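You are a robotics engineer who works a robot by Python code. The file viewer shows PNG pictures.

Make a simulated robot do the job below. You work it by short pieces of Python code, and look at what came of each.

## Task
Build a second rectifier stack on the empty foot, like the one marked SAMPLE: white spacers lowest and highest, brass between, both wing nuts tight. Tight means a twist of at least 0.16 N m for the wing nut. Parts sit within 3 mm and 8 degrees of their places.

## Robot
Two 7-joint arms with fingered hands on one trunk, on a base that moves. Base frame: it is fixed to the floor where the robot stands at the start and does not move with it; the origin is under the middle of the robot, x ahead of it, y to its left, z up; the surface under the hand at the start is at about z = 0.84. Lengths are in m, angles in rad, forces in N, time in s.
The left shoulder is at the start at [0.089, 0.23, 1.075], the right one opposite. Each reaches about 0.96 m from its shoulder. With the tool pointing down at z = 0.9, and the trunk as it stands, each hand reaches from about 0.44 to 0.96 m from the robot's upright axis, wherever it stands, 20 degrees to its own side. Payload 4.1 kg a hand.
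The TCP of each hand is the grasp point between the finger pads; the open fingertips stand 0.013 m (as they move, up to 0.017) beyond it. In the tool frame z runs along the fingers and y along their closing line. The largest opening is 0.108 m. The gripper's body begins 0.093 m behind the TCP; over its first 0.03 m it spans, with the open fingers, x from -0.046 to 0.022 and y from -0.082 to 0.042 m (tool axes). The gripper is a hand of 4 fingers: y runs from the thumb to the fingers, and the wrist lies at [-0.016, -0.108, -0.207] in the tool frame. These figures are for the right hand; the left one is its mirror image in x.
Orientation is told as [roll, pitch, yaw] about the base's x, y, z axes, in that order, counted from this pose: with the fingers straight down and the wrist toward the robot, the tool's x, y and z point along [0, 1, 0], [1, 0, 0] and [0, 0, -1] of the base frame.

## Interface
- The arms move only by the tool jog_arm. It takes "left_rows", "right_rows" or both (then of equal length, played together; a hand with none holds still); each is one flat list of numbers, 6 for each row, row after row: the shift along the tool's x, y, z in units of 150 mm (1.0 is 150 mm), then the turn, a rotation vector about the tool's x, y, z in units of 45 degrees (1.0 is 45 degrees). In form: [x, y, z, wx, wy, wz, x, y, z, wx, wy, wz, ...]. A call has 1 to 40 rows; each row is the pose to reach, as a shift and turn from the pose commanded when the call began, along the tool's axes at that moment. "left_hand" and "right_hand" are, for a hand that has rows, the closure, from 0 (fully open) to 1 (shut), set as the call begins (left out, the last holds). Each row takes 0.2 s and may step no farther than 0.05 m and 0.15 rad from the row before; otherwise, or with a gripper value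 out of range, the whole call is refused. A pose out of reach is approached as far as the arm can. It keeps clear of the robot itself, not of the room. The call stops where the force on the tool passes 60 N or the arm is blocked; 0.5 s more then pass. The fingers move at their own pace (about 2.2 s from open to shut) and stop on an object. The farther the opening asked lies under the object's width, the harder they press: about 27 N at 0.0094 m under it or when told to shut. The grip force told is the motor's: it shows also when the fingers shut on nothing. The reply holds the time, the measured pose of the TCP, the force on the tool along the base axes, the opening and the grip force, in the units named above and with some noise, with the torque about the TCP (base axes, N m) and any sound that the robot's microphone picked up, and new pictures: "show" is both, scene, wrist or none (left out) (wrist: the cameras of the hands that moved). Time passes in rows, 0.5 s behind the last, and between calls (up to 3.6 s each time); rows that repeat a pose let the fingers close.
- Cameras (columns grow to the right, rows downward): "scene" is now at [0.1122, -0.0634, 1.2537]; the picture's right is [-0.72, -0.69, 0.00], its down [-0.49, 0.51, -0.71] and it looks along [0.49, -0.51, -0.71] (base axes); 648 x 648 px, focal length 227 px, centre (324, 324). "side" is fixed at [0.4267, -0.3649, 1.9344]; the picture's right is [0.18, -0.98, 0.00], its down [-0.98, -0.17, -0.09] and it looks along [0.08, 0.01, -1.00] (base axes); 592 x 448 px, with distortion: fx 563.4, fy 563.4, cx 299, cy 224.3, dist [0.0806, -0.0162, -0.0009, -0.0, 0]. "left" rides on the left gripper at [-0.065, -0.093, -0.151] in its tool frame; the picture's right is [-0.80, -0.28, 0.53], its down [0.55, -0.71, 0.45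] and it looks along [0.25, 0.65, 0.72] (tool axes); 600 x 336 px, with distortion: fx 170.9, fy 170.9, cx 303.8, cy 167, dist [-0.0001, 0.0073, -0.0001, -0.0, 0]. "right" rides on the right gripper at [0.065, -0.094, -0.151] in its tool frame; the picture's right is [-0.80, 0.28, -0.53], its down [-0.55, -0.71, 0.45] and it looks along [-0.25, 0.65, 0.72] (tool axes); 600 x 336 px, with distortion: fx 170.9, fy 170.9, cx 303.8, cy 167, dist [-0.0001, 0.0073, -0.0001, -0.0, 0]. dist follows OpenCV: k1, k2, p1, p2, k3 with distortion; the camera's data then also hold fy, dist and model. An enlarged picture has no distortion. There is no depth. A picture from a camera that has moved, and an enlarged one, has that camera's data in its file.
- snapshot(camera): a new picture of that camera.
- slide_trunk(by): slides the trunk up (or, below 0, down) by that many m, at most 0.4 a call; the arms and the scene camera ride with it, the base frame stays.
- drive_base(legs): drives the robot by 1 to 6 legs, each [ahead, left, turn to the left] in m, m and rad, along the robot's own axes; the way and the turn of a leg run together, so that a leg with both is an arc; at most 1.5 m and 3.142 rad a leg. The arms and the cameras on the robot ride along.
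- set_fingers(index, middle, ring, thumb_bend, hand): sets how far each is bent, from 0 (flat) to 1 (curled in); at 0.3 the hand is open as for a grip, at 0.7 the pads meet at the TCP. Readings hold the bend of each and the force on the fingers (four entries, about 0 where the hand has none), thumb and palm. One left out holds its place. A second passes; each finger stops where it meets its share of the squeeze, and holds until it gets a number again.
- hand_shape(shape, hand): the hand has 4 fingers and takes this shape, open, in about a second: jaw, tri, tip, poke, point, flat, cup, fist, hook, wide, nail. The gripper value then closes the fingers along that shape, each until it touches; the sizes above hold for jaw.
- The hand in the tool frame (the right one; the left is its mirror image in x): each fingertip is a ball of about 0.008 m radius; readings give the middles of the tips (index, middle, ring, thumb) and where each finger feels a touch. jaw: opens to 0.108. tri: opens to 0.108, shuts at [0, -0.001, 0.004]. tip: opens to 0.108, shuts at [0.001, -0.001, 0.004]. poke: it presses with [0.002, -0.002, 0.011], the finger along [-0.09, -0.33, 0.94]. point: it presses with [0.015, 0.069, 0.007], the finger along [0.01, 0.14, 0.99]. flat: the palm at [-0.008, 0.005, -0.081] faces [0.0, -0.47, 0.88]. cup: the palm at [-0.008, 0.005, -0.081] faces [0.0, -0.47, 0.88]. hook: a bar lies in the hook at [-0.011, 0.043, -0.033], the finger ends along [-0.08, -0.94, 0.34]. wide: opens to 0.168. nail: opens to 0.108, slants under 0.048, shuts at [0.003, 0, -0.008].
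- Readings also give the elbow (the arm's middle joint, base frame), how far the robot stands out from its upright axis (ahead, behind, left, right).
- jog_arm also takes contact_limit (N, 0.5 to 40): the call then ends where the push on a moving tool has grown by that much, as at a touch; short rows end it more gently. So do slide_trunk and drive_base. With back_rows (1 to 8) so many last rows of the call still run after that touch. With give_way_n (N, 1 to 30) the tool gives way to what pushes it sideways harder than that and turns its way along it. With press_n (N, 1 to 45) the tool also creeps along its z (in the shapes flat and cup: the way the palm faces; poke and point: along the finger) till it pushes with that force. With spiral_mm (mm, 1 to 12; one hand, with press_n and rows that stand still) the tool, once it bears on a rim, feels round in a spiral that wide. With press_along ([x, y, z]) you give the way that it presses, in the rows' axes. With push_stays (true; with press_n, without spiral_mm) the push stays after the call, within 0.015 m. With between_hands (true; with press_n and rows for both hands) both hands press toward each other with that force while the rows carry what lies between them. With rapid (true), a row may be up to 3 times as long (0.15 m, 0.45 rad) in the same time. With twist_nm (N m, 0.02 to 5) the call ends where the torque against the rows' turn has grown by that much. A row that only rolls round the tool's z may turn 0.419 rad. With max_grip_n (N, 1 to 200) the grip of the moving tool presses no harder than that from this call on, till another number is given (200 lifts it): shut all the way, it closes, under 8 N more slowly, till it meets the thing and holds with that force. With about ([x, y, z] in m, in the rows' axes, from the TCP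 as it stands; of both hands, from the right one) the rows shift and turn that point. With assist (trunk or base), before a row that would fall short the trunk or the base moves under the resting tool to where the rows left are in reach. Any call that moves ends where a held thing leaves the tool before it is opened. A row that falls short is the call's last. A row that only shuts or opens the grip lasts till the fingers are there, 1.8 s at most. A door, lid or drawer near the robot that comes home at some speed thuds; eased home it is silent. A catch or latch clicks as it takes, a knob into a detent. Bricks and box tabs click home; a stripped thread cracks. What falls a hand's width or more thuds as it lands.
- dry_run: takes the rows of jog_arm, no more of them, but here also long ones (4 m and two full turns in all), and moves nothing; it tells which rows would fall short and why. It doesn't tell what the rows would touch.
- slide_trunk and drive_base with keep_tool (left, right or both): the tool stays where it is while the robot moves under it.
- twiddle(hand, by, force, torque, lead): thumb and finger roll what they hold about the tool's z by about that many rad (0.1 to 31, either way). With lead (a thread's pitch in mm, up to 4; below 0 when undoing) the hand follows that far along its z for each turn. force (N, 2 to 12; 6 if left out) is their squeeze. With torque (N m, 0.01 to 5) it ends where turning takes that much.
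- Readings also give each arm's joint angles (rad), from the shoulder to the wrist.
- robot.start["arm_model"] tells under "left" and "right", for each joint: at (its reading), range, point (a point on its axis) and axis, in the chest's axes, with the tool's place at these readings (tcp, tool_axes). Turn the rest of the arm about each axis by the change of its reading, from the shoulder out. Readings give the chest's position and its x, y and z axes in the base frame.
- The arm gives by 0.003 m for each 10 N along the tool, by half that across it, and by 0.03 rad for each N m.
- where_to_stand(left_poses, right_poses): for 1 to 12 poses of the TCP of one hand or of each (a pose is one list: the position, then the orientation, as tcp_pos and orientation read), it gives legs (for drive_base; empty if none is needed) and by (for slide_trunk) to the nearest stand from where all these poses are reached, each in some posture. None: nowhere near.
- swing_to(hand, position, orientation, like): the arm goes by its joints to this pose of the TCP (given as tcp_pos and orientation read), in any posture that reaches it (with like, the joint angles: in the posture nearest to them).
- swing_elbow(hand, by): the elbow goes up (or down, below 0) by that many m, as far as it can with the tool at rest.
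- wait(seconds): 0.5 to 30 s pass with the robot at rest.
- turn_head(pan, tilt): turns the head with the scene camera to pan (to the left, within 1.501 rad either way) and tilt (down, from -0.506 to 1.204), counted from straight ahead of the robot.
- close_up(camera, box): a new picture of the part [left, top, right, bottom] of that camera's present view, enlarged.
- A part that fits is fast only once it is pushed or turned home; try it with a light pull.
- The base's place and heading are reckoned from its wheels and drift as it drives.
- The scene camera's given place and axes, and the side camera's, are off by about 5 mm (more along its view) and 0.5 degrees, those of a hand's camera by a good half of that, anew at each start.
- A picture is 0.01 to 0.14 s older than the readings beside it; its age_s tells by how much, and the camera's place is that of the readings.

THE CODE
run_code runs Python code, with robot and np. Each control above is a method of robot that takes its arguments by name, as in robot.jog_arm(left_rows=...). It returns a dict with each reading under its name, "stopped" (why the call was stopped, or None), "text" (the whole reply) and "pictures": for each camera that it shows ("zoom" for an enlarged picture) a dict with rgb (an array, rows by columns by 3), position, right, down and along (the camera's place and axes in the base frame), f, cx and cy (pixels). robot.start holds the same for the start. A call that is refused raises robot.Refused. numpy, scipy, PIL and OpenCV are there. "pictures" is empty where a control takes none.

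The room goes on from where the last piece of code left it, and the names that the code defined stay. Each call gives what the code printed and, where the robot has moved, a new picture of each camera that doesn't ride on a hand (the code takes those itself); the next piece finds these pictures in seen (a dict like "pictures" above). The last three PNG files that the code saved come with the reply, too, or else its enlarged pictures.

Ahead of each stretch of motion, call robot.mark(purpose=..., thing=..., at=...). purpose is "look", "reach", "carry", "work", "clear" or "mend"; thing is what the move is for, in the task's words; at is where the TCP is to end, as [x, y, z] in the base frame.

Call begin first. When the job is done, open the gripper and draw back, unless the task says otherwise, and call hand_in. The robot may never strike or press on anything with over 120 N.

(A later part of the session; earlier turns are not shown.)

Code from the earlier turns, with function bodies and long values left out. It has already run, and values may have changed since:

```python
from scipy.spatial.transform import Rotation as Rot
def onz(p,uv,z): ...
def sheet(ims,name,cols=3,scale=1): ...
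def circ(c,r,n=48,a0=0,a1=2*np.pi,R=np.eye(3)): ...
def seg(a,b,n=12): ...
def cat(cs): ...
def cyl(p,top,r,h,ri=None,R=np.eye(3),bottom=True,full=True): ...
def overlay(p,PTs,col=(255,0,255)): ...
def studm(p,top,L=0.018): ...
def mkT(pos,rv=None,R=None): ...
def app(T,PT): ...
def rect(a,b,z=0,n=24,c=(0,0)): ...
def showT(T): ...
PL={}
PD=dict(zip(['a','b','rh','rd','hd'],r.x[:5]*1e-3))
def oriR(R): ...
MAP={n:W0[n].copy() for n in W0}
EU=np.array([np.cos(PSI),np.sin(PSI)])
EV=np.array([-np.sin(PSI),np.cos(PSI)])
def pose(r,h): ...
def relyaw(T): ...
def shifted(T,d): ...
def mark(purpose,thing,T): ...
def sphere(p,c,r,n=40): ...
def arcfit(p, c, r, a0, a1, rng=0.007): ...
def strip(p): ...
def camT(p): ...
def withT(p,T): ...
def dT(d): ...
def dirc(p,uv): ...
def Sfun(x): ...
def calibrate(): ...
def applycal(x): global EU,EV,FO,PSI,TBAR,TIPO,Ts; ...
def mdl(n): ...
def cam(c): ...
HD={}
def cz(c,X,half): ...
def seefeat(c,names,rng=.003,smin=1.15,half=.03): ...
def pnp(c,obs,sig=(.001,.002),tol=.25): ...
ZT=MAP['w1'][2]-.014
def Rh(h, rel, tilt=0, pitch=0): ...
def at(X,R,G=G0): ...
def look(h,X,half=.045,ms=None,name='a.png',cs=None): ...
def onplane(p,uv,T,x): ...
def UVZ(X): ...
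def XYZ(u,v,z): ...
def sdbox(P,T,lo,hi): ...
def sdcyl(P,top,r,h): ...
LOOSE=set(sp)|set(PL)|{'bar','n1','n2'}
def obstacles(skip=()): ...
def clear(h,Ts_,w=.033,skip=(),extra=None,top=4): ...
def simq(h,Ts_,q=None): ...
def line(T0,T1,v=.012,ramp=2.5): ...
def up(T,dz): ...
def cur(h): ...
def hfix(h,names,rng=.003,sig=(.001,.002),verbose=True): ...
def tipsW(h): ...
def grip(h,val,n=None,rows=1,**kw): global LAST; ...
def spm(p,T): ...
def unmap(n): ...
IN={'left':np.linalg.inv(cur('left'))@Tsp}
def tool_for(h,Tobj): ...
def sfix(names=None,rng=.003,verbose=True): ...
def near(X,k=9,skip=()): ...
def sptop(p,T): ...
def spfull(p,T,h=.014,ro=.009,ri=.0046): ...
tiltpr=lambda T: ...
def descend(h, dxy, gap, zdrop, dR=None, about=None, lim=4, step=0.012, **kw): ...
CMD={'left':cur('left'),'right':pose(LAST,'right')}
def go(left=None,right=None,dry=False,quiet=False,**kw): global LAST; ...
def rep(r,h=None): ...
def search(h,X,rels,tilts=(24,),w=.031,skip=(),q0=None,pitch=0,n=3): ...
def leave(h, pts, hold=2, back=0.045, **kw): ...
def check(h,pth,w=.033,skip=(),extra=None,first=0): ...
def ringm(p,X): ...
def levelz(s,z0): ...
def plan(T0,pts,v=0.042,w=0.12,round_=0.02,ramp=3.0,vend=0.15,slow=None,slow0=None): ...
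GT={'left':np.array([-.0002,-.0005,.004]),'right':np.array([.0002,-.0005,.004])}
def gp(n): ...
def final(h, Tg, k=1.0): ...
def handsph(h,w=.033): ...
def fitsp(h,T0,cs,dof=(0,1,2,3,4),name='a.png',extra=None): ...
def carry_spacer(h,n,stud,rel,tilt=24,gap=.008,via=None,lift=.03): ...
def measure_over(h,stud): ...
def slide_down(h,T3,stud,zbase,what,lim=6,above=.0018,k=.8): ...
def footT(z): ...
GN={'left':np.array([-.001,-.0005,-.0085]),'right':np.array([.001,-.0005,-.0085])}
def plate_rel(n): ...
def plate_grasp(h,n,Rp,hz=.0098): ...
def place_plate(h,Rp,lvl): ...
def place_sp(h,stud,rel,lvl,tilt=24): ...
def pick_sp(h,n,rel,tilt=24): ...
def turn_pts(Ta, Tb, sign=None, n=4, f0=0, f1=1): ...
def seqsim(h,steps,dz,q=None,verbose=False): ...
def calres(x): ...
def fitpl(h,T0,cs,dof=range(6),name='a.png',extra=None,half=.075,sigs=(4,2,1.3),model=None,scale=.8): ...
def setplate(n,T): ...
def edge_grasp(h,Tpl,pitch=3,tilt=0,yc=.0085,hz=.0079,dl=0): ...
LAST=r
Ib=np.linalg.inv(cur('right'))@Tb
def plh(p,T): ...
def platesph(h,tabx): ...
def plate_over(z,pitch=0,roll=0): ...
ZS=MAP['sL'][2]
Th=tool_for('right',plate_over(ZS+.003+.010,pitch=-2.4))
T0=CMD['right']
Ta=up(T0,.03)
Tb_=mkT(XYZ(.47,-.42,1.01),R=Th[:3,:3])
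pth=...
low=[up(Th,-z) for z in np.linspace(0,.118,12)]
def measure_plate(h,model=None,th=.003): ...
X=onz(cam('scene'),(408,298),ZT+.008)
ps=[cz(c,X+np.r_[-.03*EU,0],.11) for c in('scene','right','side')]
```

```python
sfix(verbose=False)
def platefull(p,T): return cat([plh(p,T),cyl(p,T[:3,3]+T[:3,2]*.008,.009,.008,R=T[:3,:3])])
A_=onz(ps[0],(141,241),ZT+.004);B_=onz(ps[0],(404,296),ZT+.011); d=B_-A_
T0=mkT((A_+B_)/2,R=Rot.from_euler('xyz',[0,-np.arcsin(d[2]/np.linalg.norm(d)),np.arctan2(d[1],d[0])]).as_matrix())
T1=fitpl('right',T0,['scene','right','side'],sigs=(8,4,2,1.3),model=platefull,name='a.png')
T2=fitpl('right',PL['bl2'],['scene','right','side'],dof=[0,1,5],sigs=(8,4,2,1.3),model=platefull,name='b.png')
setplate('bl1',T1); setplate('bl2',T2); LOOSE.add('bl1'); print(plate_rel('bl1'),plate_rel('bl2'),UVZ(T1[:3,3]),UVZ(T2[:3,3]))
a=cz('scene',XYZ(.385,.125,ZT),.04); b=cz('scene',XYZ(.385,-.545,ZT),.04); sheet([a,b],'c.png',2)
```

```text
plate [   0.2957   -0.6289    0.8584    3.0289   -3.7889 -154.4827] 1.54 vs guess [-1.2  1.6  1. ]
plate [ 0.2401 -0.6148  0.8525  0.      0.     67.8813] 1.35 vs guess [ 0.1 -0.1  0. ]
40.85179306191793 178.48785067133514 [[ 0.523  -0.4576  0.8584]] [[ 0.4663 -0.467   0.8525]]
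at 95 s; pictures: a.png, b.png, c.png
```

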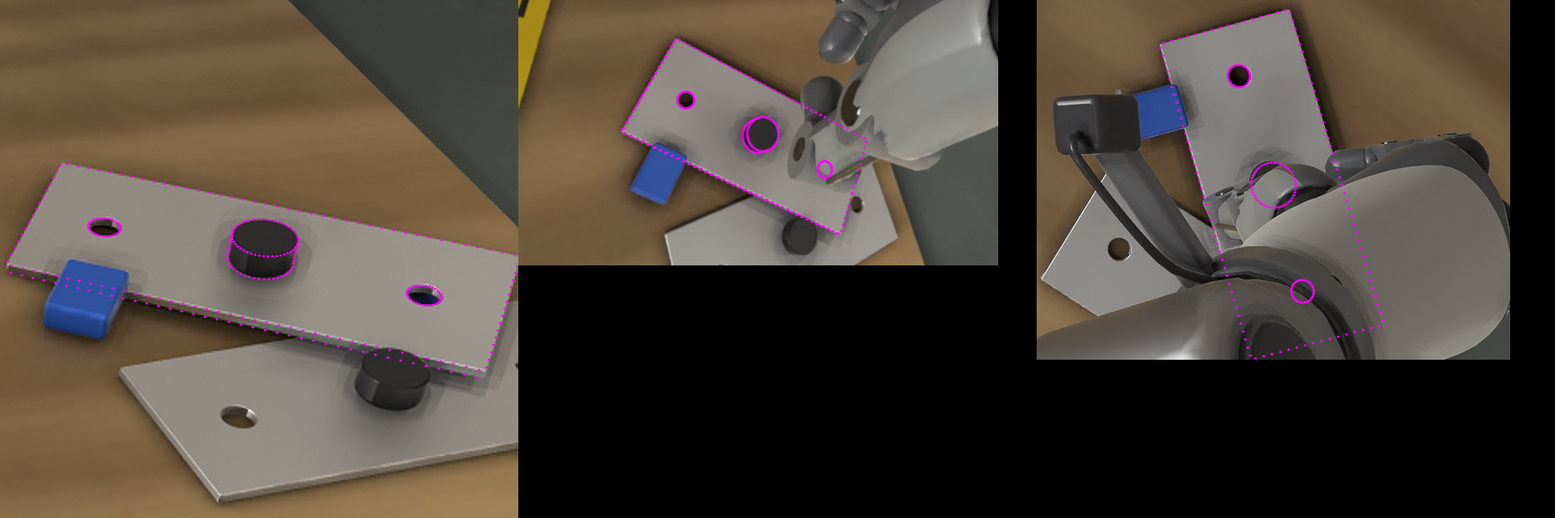

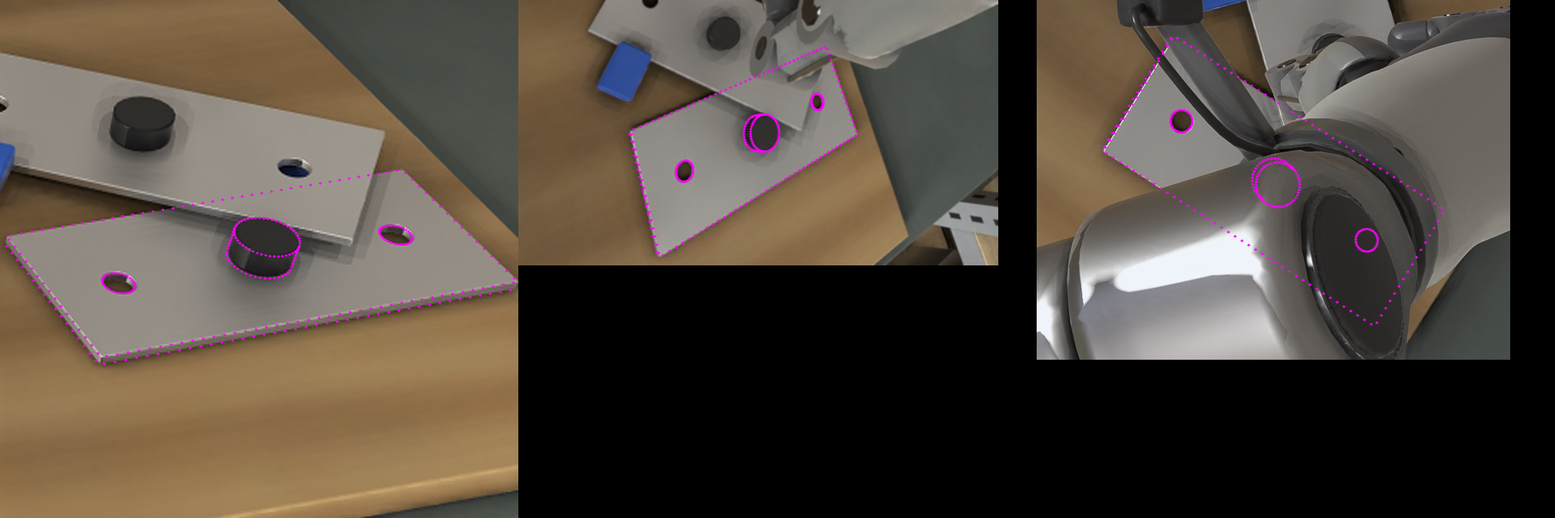

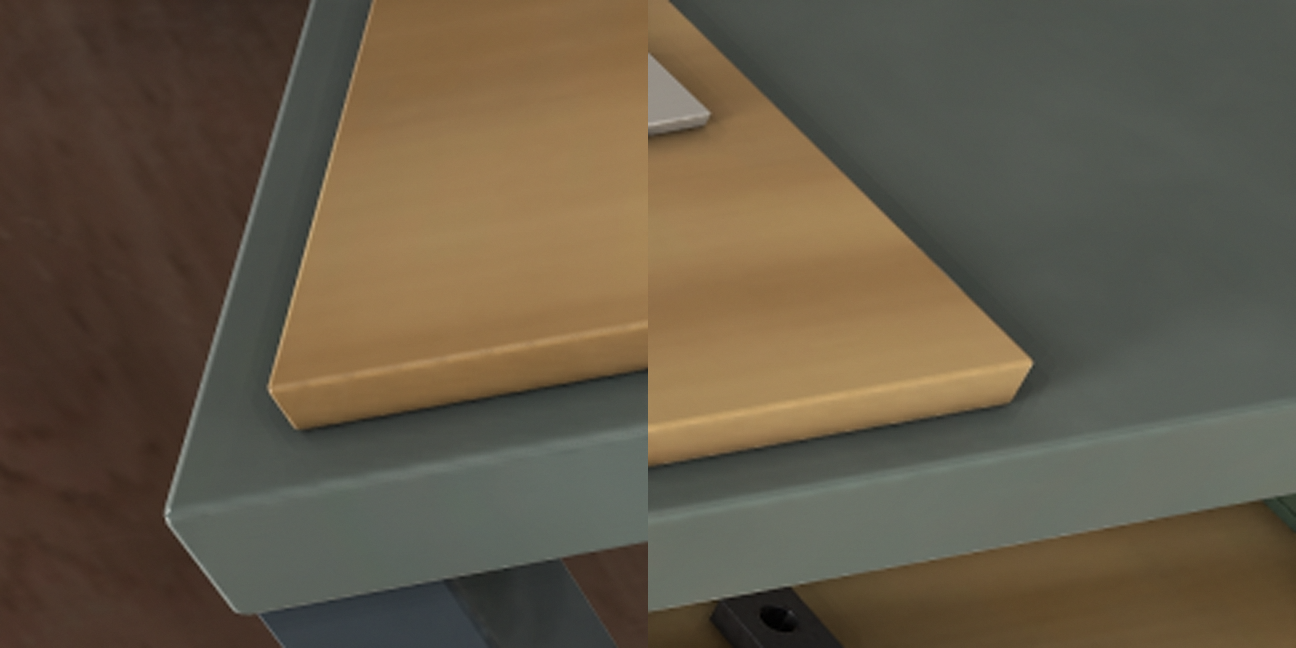

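```python
def width_grasp(h,Tpl,x=-.008,hz=.0035,pitch=-1.2,flip=False,Gt=None):
    F=footT(0); Tp=at(F[:3,3]+F[:3,0]*x+[0,0,hz],Rh(h,180 if flip else 0,0,pitch),GN[h]*[0,1,1] if Gt is None else Gt); return Tpl@np.linalg.inv(F)@Tp
CMD['right']=pose(LAST,'right')
Tg=width_grasp('right',PL['bl1']); Th=shifted(Tg,PL['bl1'][:3,2]*.035)
pth=plan(CMD['right'],[up(Th,.02),Th],v=.018,w=.06,slow=(.02,.008)); check('right',pth,w=.054)
mark('mend','blue plate',Th); r=go(right=pth,right_hand=.50); print(r['right_fingertips'],r['right_bend'])
hfix('right',near(PL['bl1'][:3,3],12),.003); print((cur('right')-CMD['right'])[:3,3]*1e3)
T=PL['bl1']; print('tips over plate',(tipsW('right')[[0,3]]-T[:3,3])@T[:3,:3]*1e3)
ps=look('right',T[:3,3]+[0,0,.025],.06,cs=['scene','right'])
```

```text
right 9 q [ 1.69  1.18 -1.76  2.05  1.01 -1.41  1.9 ] margin 0.46(j4) err 0.0000 dq 0.06 elb [ 0.19 -0.6   1.17]
    [('bl1', (31.2, 16)), ('bl2', (35.4, 16)), ('table', (36.9, 16)), ('sR', (67.6, 16)), ('sample', (72.1, 16))]
t 97.5 right [0.3028, -0.6249, 0.8897] [ -3.8  -4.3 -64.3] F [-0.4, 0.0, -0.3] M [-0.01, -0.03, 0.02] w 0.0539 g 0.1 q [ 1.7   1.18 -1.76  2.05  1.01 -1.42  1.89]
   read-cmd mm [-1.5 -1.1  1.9] mrad [-1. -1. -1.]
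[[0.0002, 0.0344, -0.0055], [-0.0091, -0.0031, -0.0511], [-0.0273, -0.0074, -0.0605], [-0.0018, -0.0345, -0.0061]] [0.54, 0.93, 0.95, 0.32]
right true-read mm [-1.   1.1 -1.1] rot mrad [ 1.6 -3.6 -1.3] ['dbl1', 'hbl1a', 'hbl2b', 'b7', 'b8']
[-2.5269 -0.0069  0.7884]
tips over plate [[ -5.9219  33.9059  36.9328]
 [ -3.7895 -34.9873  36.0676]]
at 97 s; pictures: scene, side, a.png
```

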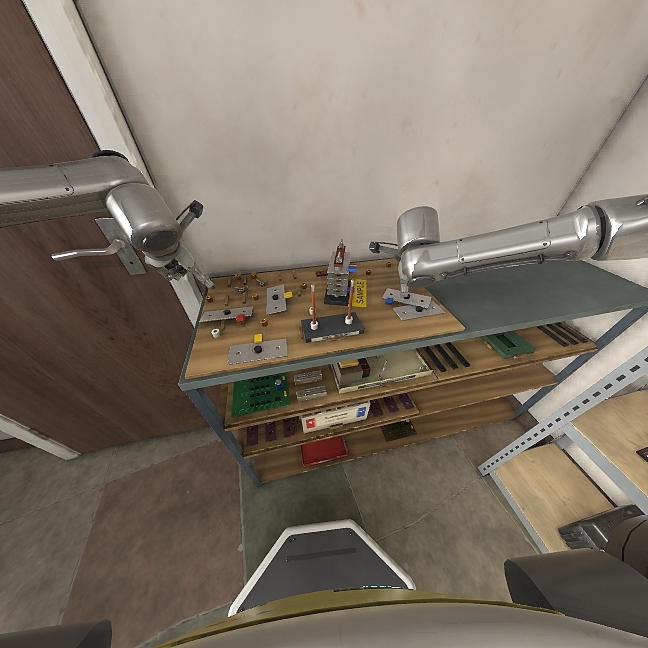

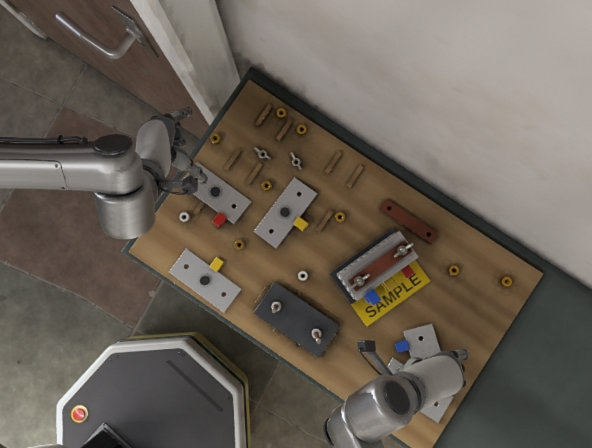

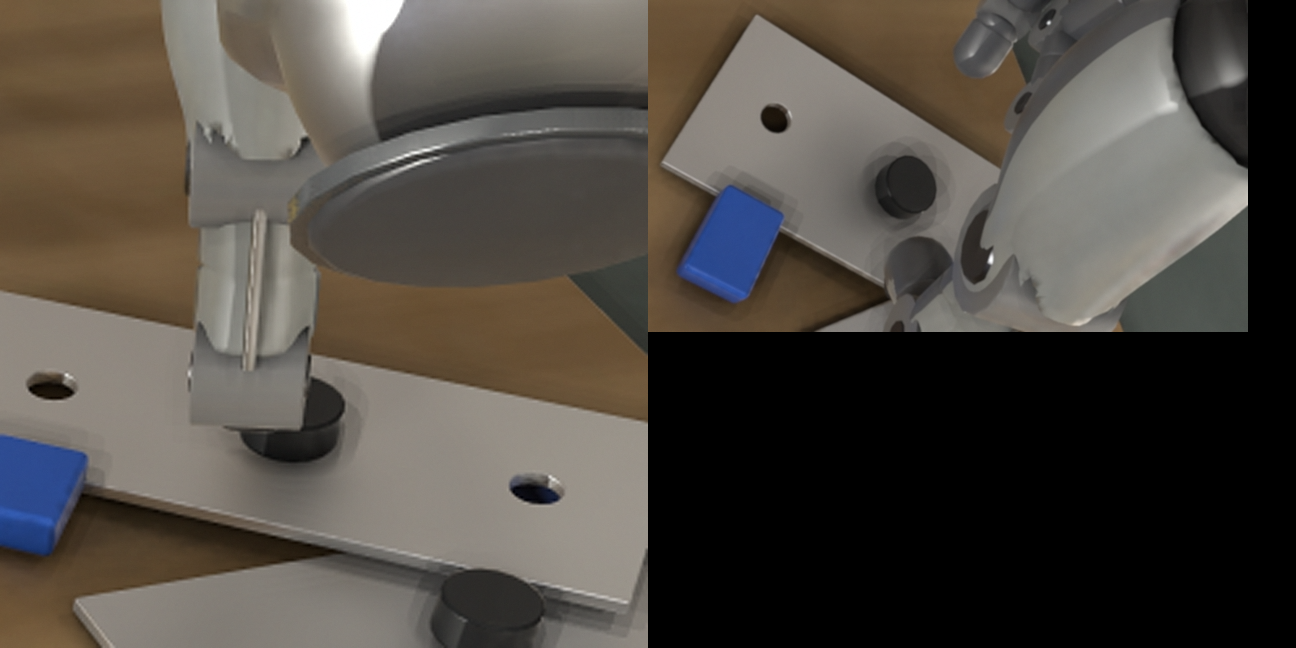

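```python
print(GN,GT,HD.keys())
look('right',PL['bl1'][:3,3],.09)
```

```text
{'left': array([-0.001 , -0.0005, -0.0085]), 'right': array([ 0.001 , -0.0005, -0.0085])} {'left': array([-0.0002, -0.0005,  0.004 ]), 'right': array([ 0.0002, -0.0005,  0.004 ])} dict_keys(['right'])
at 97 s; pictures: a.png
```

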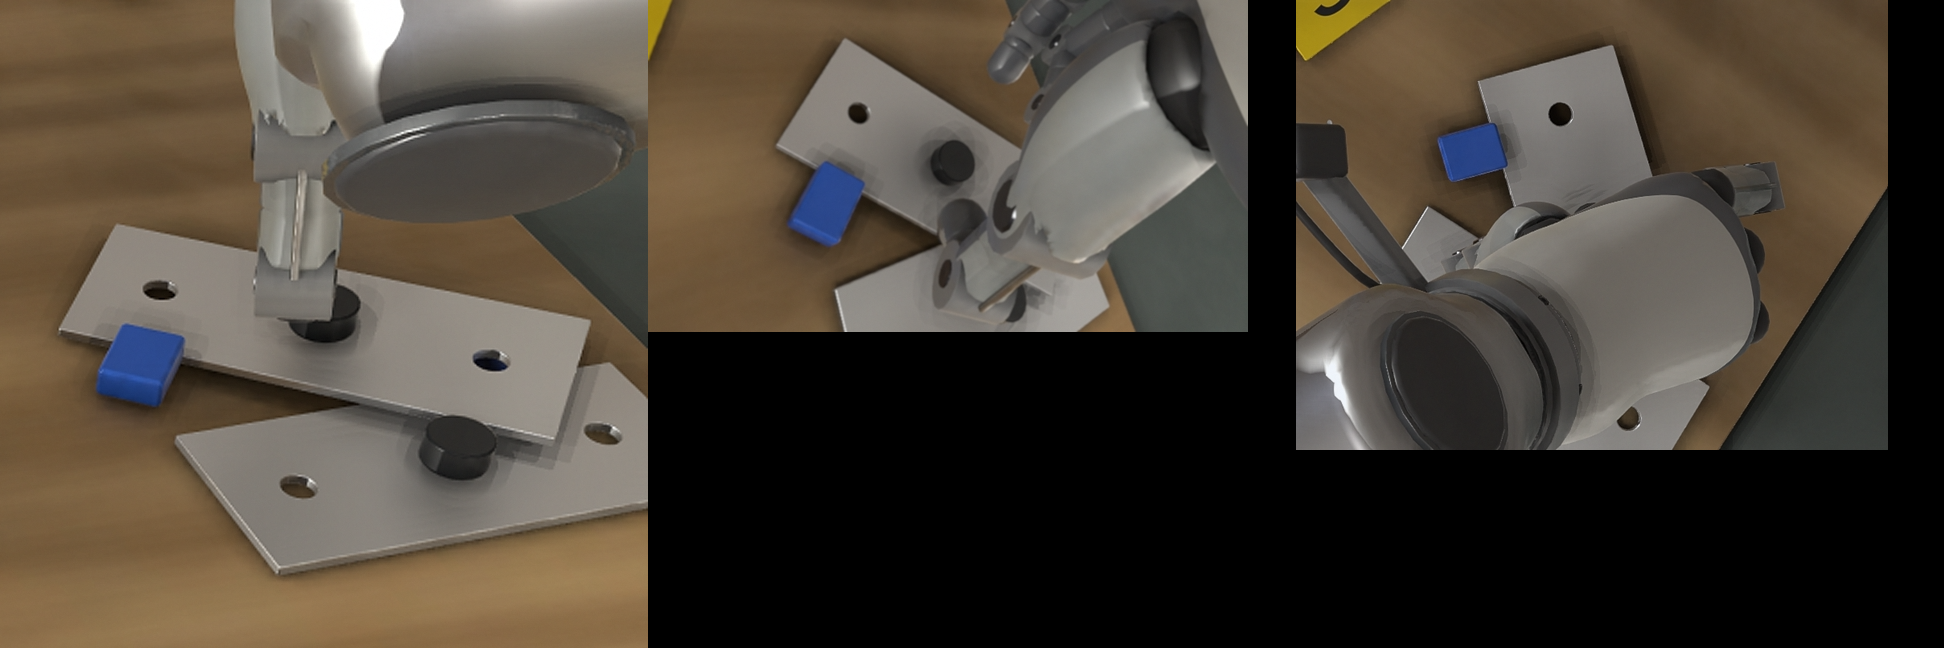

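```python
h='right'; P=PL['bl1']
def tips_in(h,T): 
    W=tipsW(h)[[0,3]]; return (W-T[:3,3])@T[:3,:3]
t=tips_in(h,P); print(np.round(t*1e3,1))
d=np.array([-.009,0,.0028])-t.mean(0); Tn=shifted(CMD[h],P[:3,:3]@d); print(np.round(d*1e3,1))
mid=shifted(Tn,P[:3,2]*.014)
pth=plan(CMD[h],[mid,Tn],v=.008,round_=.008); print(len(pth))
mark('reach','blue plate',Tn); r=go(right=pth,contact_limit=4)
hfix(h,near(P[:3,3],12),.003); print(np.round(tips_in(h,P)*1e3,1),LAST['right_finger forces'])
look(h,P[:3,3],.06)
```

```text
[[ -5.9  33.9  36.9]
 [ -3.8 -35.   36.1]]
[ -4.1   0.5 -33.7]
8
t 99.4 right [0.3046, -0.6246, 0.8571] [ -3.8  -4.2 -64.3] F [0.2, 0.3, 4.3] M [0.1, 0.06, 0.02] w 0.0539 g 0.0 q [ 1.65  1.15 -1.79  2.03  0.95 -1.39  1.94]
   read-cmd mm [-2.4  0.5  3.1] mrad [-0. -0. -1.]
right true-read mm [ 0.7 -0.  -0.8] rot mrad [ 0.8 -2.  -1.9] ['hbl1a', 'dbl2', 'hbl2b', 'b7', 'b8']
[[-10.6  35.5   4.4]
 [ -8.8 -34.4   4. ]] [0.3, 0.0, 0.0, 0.0, 3.8, 0.0]
at 99 s; pictures: scene, side, a.png
```

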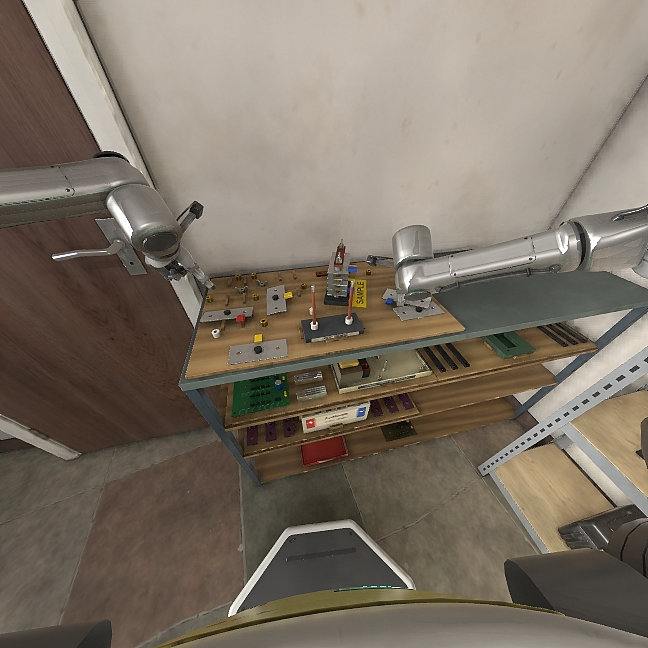

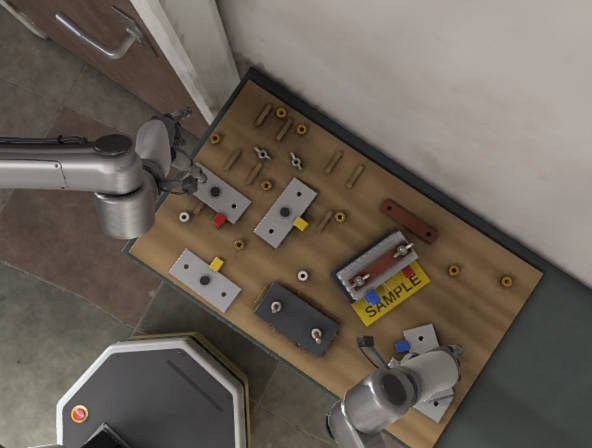

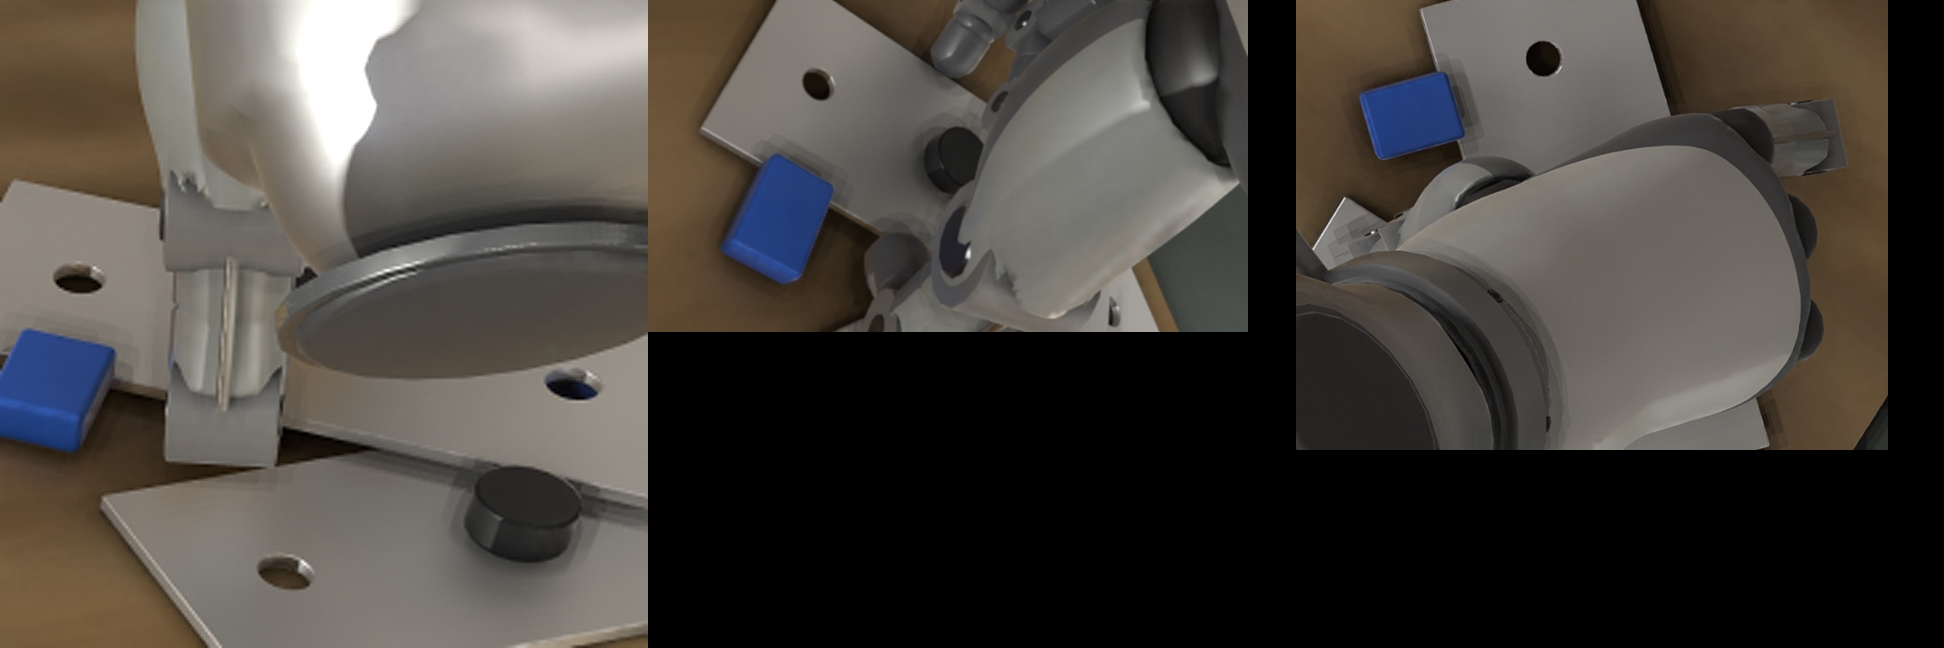

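```python
for k,v in LAST.items():
    if k.startswith('right') and ('touch' in k or 'tips' in k): print(k,v)
T=cur(h); 
tw=tipsW(h); print('ball z over board',np.round((tw[:,2]-ZT)*1e3,1))
for n in('bl1','bl2'): print(n,np.round(tips_in(h,PL[n])*1e3,1))
print(LAST['text'][-1500:])
```

```text
right_fingertips [[-0.0001, 0.0354, -0.0051], [-0.0091, -0.0031, -0.0511], [-0.0273, -0.0074, -0.0605], [-0.0018, -0.0345, -0.0061]]
right_touch [[-0.0003, 0.0288, -0.0007], None, None, [0.002, -0.0341, 0.005]]
ball z over board [14.1 57.6 67.9 10.1]
bl1 [[-10.6  35.5   4.4]
 [ -8.8 -34.4   4. ]]
bl2 [[ -7.8 -90.3  11.5]
 [ 37.8 -37.3   7.5]]
0.605, -0.1397, 0.9497]
left_orientation: [-0.42, 0.003, 0.464]
left_force: [0.3, 0.5, 0.8]
left_torque: [0.01, -0.03, -0.02]
left_width: 0.1078
left_finger_force: 0.0
left_shape: tip
left_bend: [0.3, 0.93, 0.95, 0.15]
left_finger forces: [0.0, 0.1, 0.1, 0.0, 0.0, 0.0]
left_fingertips: [[0.0001, 0.0614, 0.0027], [0.0093, -0.0035, -0.0504], [0.0275, -0.0087, -0.0603], [0.0077, -0.0612, 0.0019]]
left_joint angles: [1.663, 1.234, -1.428, 1.761, -2.025, 1.412, -1.063]
left_elbow: [0.4225, 0.2314, 1.1787]
right_tcp_pos: [0.3046, -0.6246, 0.8571]
right_orientation: [-0.066, -0.074, -1.122]
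right_force: [0.2, 0.3, 4.3]
right_torque: [0.1, 0.06, 0.02]
right_width: 0.0539
right_finger_force: 0.0
right_shape: nail
right_bend: [0.54, 0.93, 0.95, 0.32]
right_finger forces: [0.3, 0.0, 0.0, 0.0, 3.8, 0.0]
right_fingertips: [[-0.0001, 0.0354, -0.0051], [-0.0091, -0.0031, -0.0511], [-0.0273, -0.0074, -0.0605], [-0.0018, -0.0345, -0.0061]]
right_touch: [[-0.0003, 0.0288, -0.0007], -, -, [0.002, -0.0341, 0.005]]
right_joint angles: [1.646, 1.148, -1.789, 2.032, 0.953, -1.388, 1.936]
right_elbow: [-0.0609, -0.6264, 1.1585]
right joints allow a turn about the tool's z of: [1.92, -4.363]
trunk travel left (down, up): [-0.549, 0.391]
robot x, y, heading: [-0.1306, -0.0237, -0.541]
stands out: [0.743, 0.289, 0.58, 0.564]
chest position: [-0.1248, -0.0249, 1.043]
chest axes: [[0.8583, -0.5131, -0.004], [0.5131, 0.8583, -0.0002], [0.0035, -0.0019, 1.0]]
head pan, tilt: [-0.099, 0.721]
stops so far: 1
at 99 s; pictures: none, as the robot has not moved
```

```python
mark('reach','blue plate',cur(h)); r=grip(h,1,14); print(r['right_touch'])
hfix(h,near(P[:3,3],12,['hbl1a','hbl1b','dbl1']),.003)
T=fitpl(h,P,['scene',h,'side'],sigs=(4,2,1.3),scale=1); print(np.round(tips_in(h,T)*1e3,1))
```

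```text
t 100.5 right [0.306, -0.625, 0.8563] [ -3.7  -4.4 -64.1] F [0.3, 0.7, 4.1] M [-0.01, 0.0, 0.09] w 0.0511 g 7.6 q [ 1.64  1.15 -1.79  2.03  0.95 -1.39  1.94]
  tips [0.0002, 0.0309, -0.006] [-0.0015, -0.0317, -0.0071] [5.5, 0.0, 0.0, 0.1, 5.0, 0.1]
[[-0.0031, 0.029, 0.0005], None, None, [-0.0022, -0.0268, -0.0038]]
right true-read mm [-1.   0.4 -0.7] rot mrad [-0.6 -1.3  0.9] ['dbl2', 'hbl2b', 'b7', 'b8']
plate [   0.2964   -0.6298    0.8568    0.7417   -5.1155 -154.3067] 1.16 vs guess [ 0.7 -0.8 -1.6]
[[-10.   29.6   7.6]
 [ -8.5 -33.    4.8]]
at 101 s; pictures: scene, side, a.png
```

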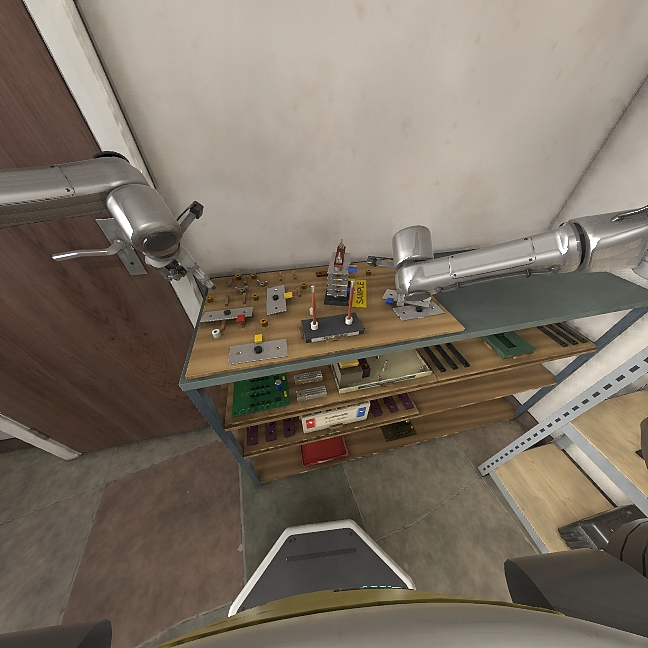

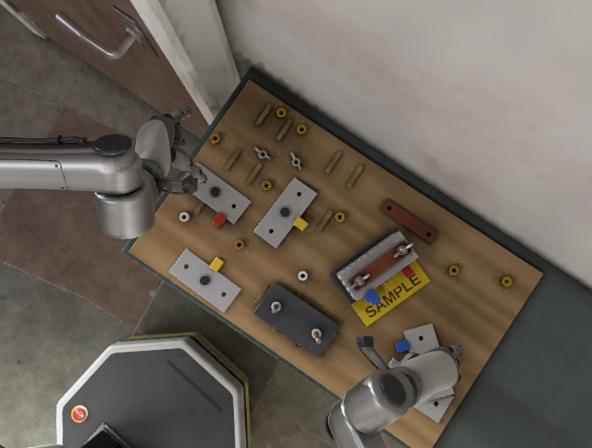

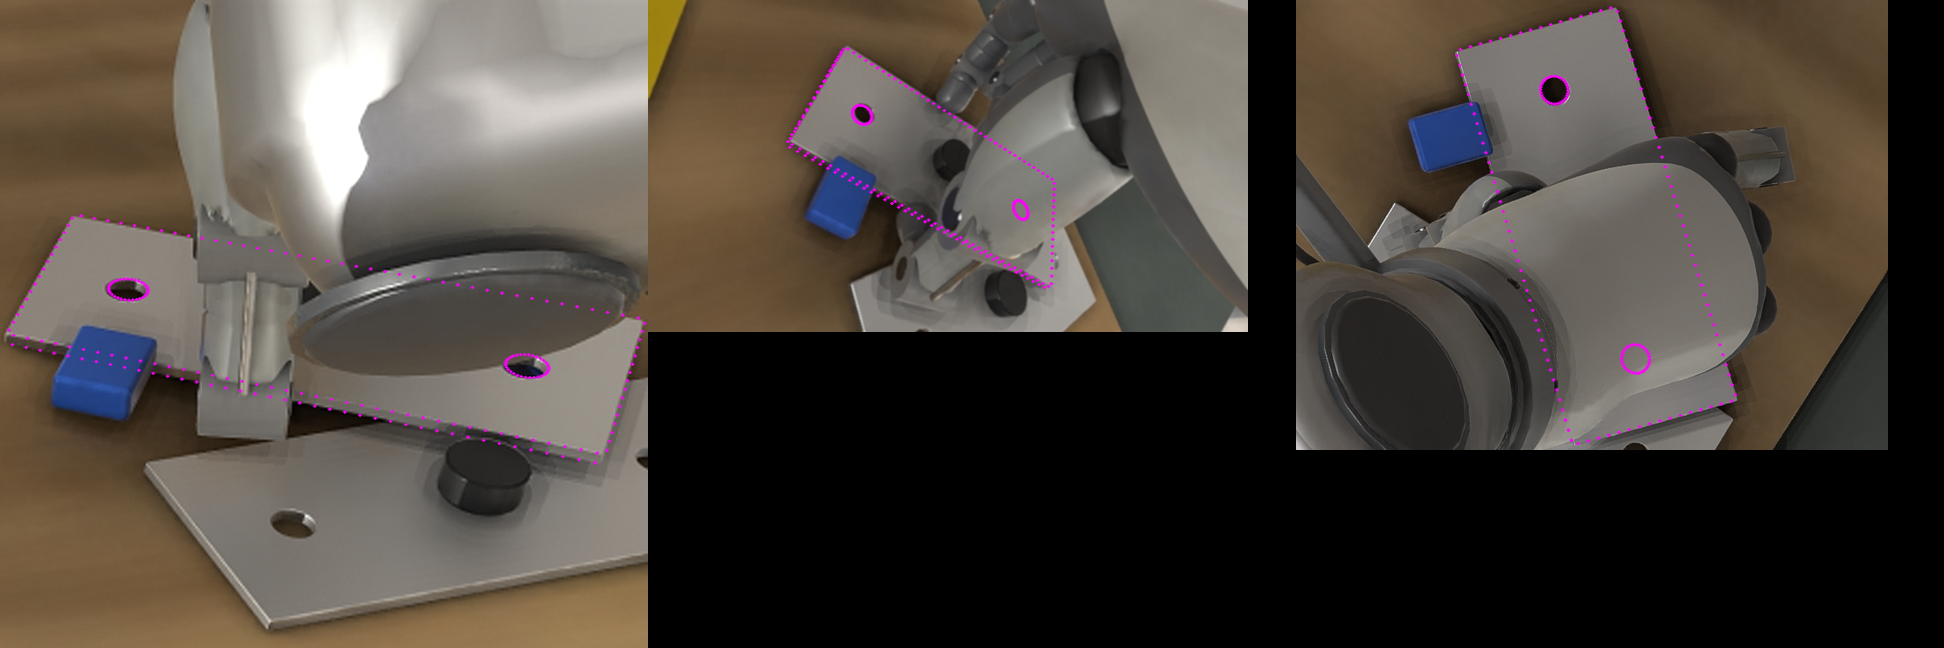

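```python
IN[h]=np.linalg.inv(cur(h))@T; I0=IN[h].copy(); setplate('bl1',T)
pth=[up(CMD[h],z) for z in (.002,.005,.009,.014,.019,.023,.025)]
mark('carry','blue plate',pth[-1]); r=go(right=pth); print(r['right_touch'],r['right_finger forces'],r['right_fingertips'][0],r['right_fingertips'][3])
hfix(h,near(P[:3,3],12,['hbl1a','hbl1b','dbl1']),.003)
T=fitpl(h,cur(h)@IN[h],['scene',h,'side'],sigs=(5,3,1.3),scale=1); print(np.round(tips_in(h,T)*1e3,1))
```

```text
t 102.3 right [0.3057, -0.6242, 0.8788] [ -4.   -4.2 -64.2] F [0.2, 0.9, -0.3] M [-0.01, -0.03, 0.03] w 0.0503 g 5.4 q [ 1.68  1.16 -1.76  2.04  0.99 -1.41  1.91]
   read-cmd mm [-1.3  0.9 -0.2] mrad [-1.  3.  0.]
[[-0.0044, 0.0276, 0.0009], None, None, [-0.004, -0.0279, -0.0004]] [3.1, 0.0, 0.0, 0.0, 5.4, 0.1] [0.0, 0.0306, -0.0072] [-0.0015, -0.0317, -0.0071]
right true-read mm [-0.1  0.  -0.7] rot mrad [3.  0.  1.3] ['dbl2', 'hbl2b', 'b7', 'b8']
plate [   0.2963   -0.6278    0.8792    3.7587  -13.1087 -155.3233] 1.1 vs guess [-0.6  1.6 -0.1]
[[ -8.8  31.2   8.6]
 [ -7.1 -31.1   7.5]]
at 102 s; pictures: scene, side, a.png
```

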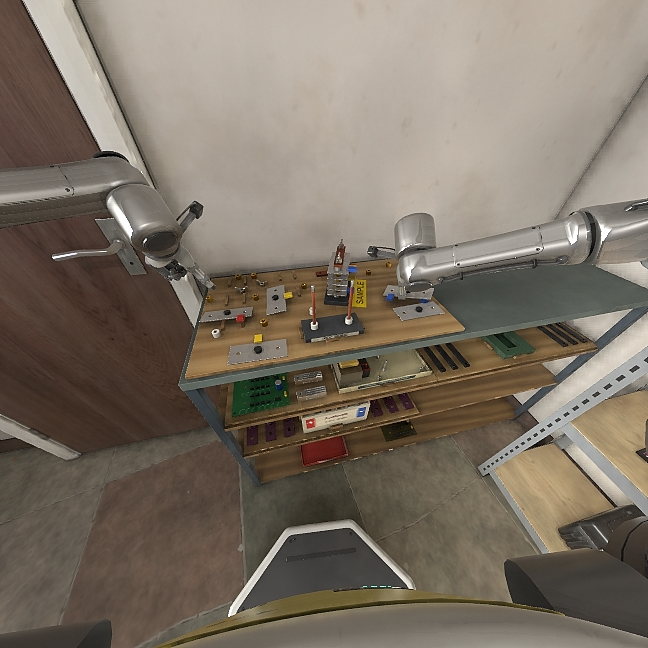

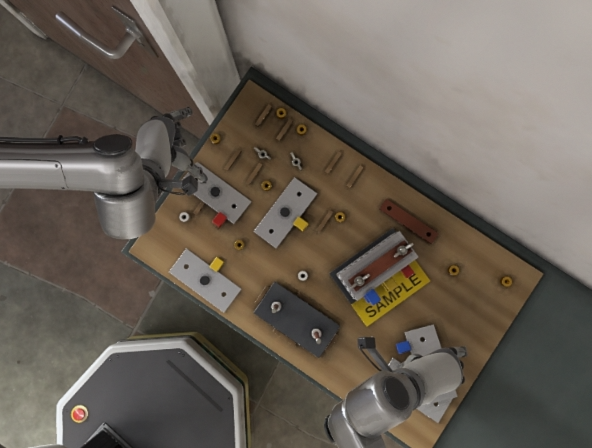

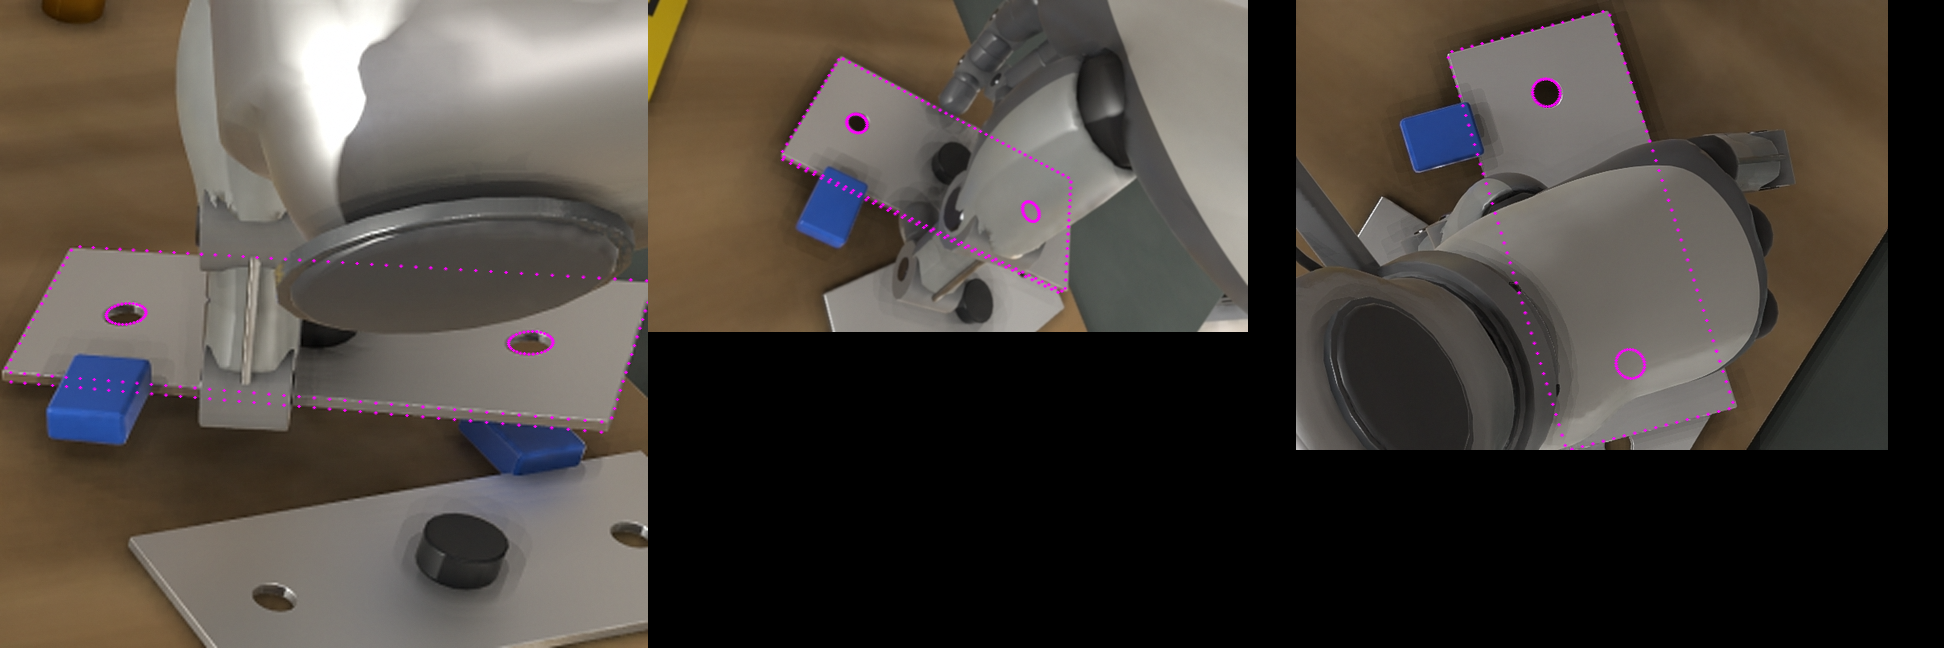

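```python
IN[h]=np.linalg.inv(cur(h))@T; I1=IN[h].copy(); print(showT(I1))
tw=tipsW(h)
ps=[cz(h,tw[0]-[0,0,.004],.022),cz(h,tw[3]-[0,0,.004],.022),cz('scene',tw[3]-[0,0,.004],.025)]
sheet(ps,'a.png',3,1.3)
ps2=[overlay(p,[plh(p,T),sphere(p,tw[0],.0077) ,sphere(p,tw[3],.0077)]) for p in ps]
sheet(ps2,'b.png',3,1.3)
```

```text
[  -0.0099   -0.0007   -0.0005  179.2915    9.2988 -179.8119]
at 102 s; pictures: none, as the robot has not moved
```

```python
import os; print(os.getcwd(),[(f,os.path.getsize(f)) for f in os.listdir('.') if f.endswith('png')])
sheet(ps,'a.png',3,1); sheet(ps2,'b.png',3,1)
```

```text
/workdir/runs/start0 [('a.png', 1240033), ('c.png', 784894), ('b.png', 1298888)]
at 102 s; pictures: a.png, b.png
```

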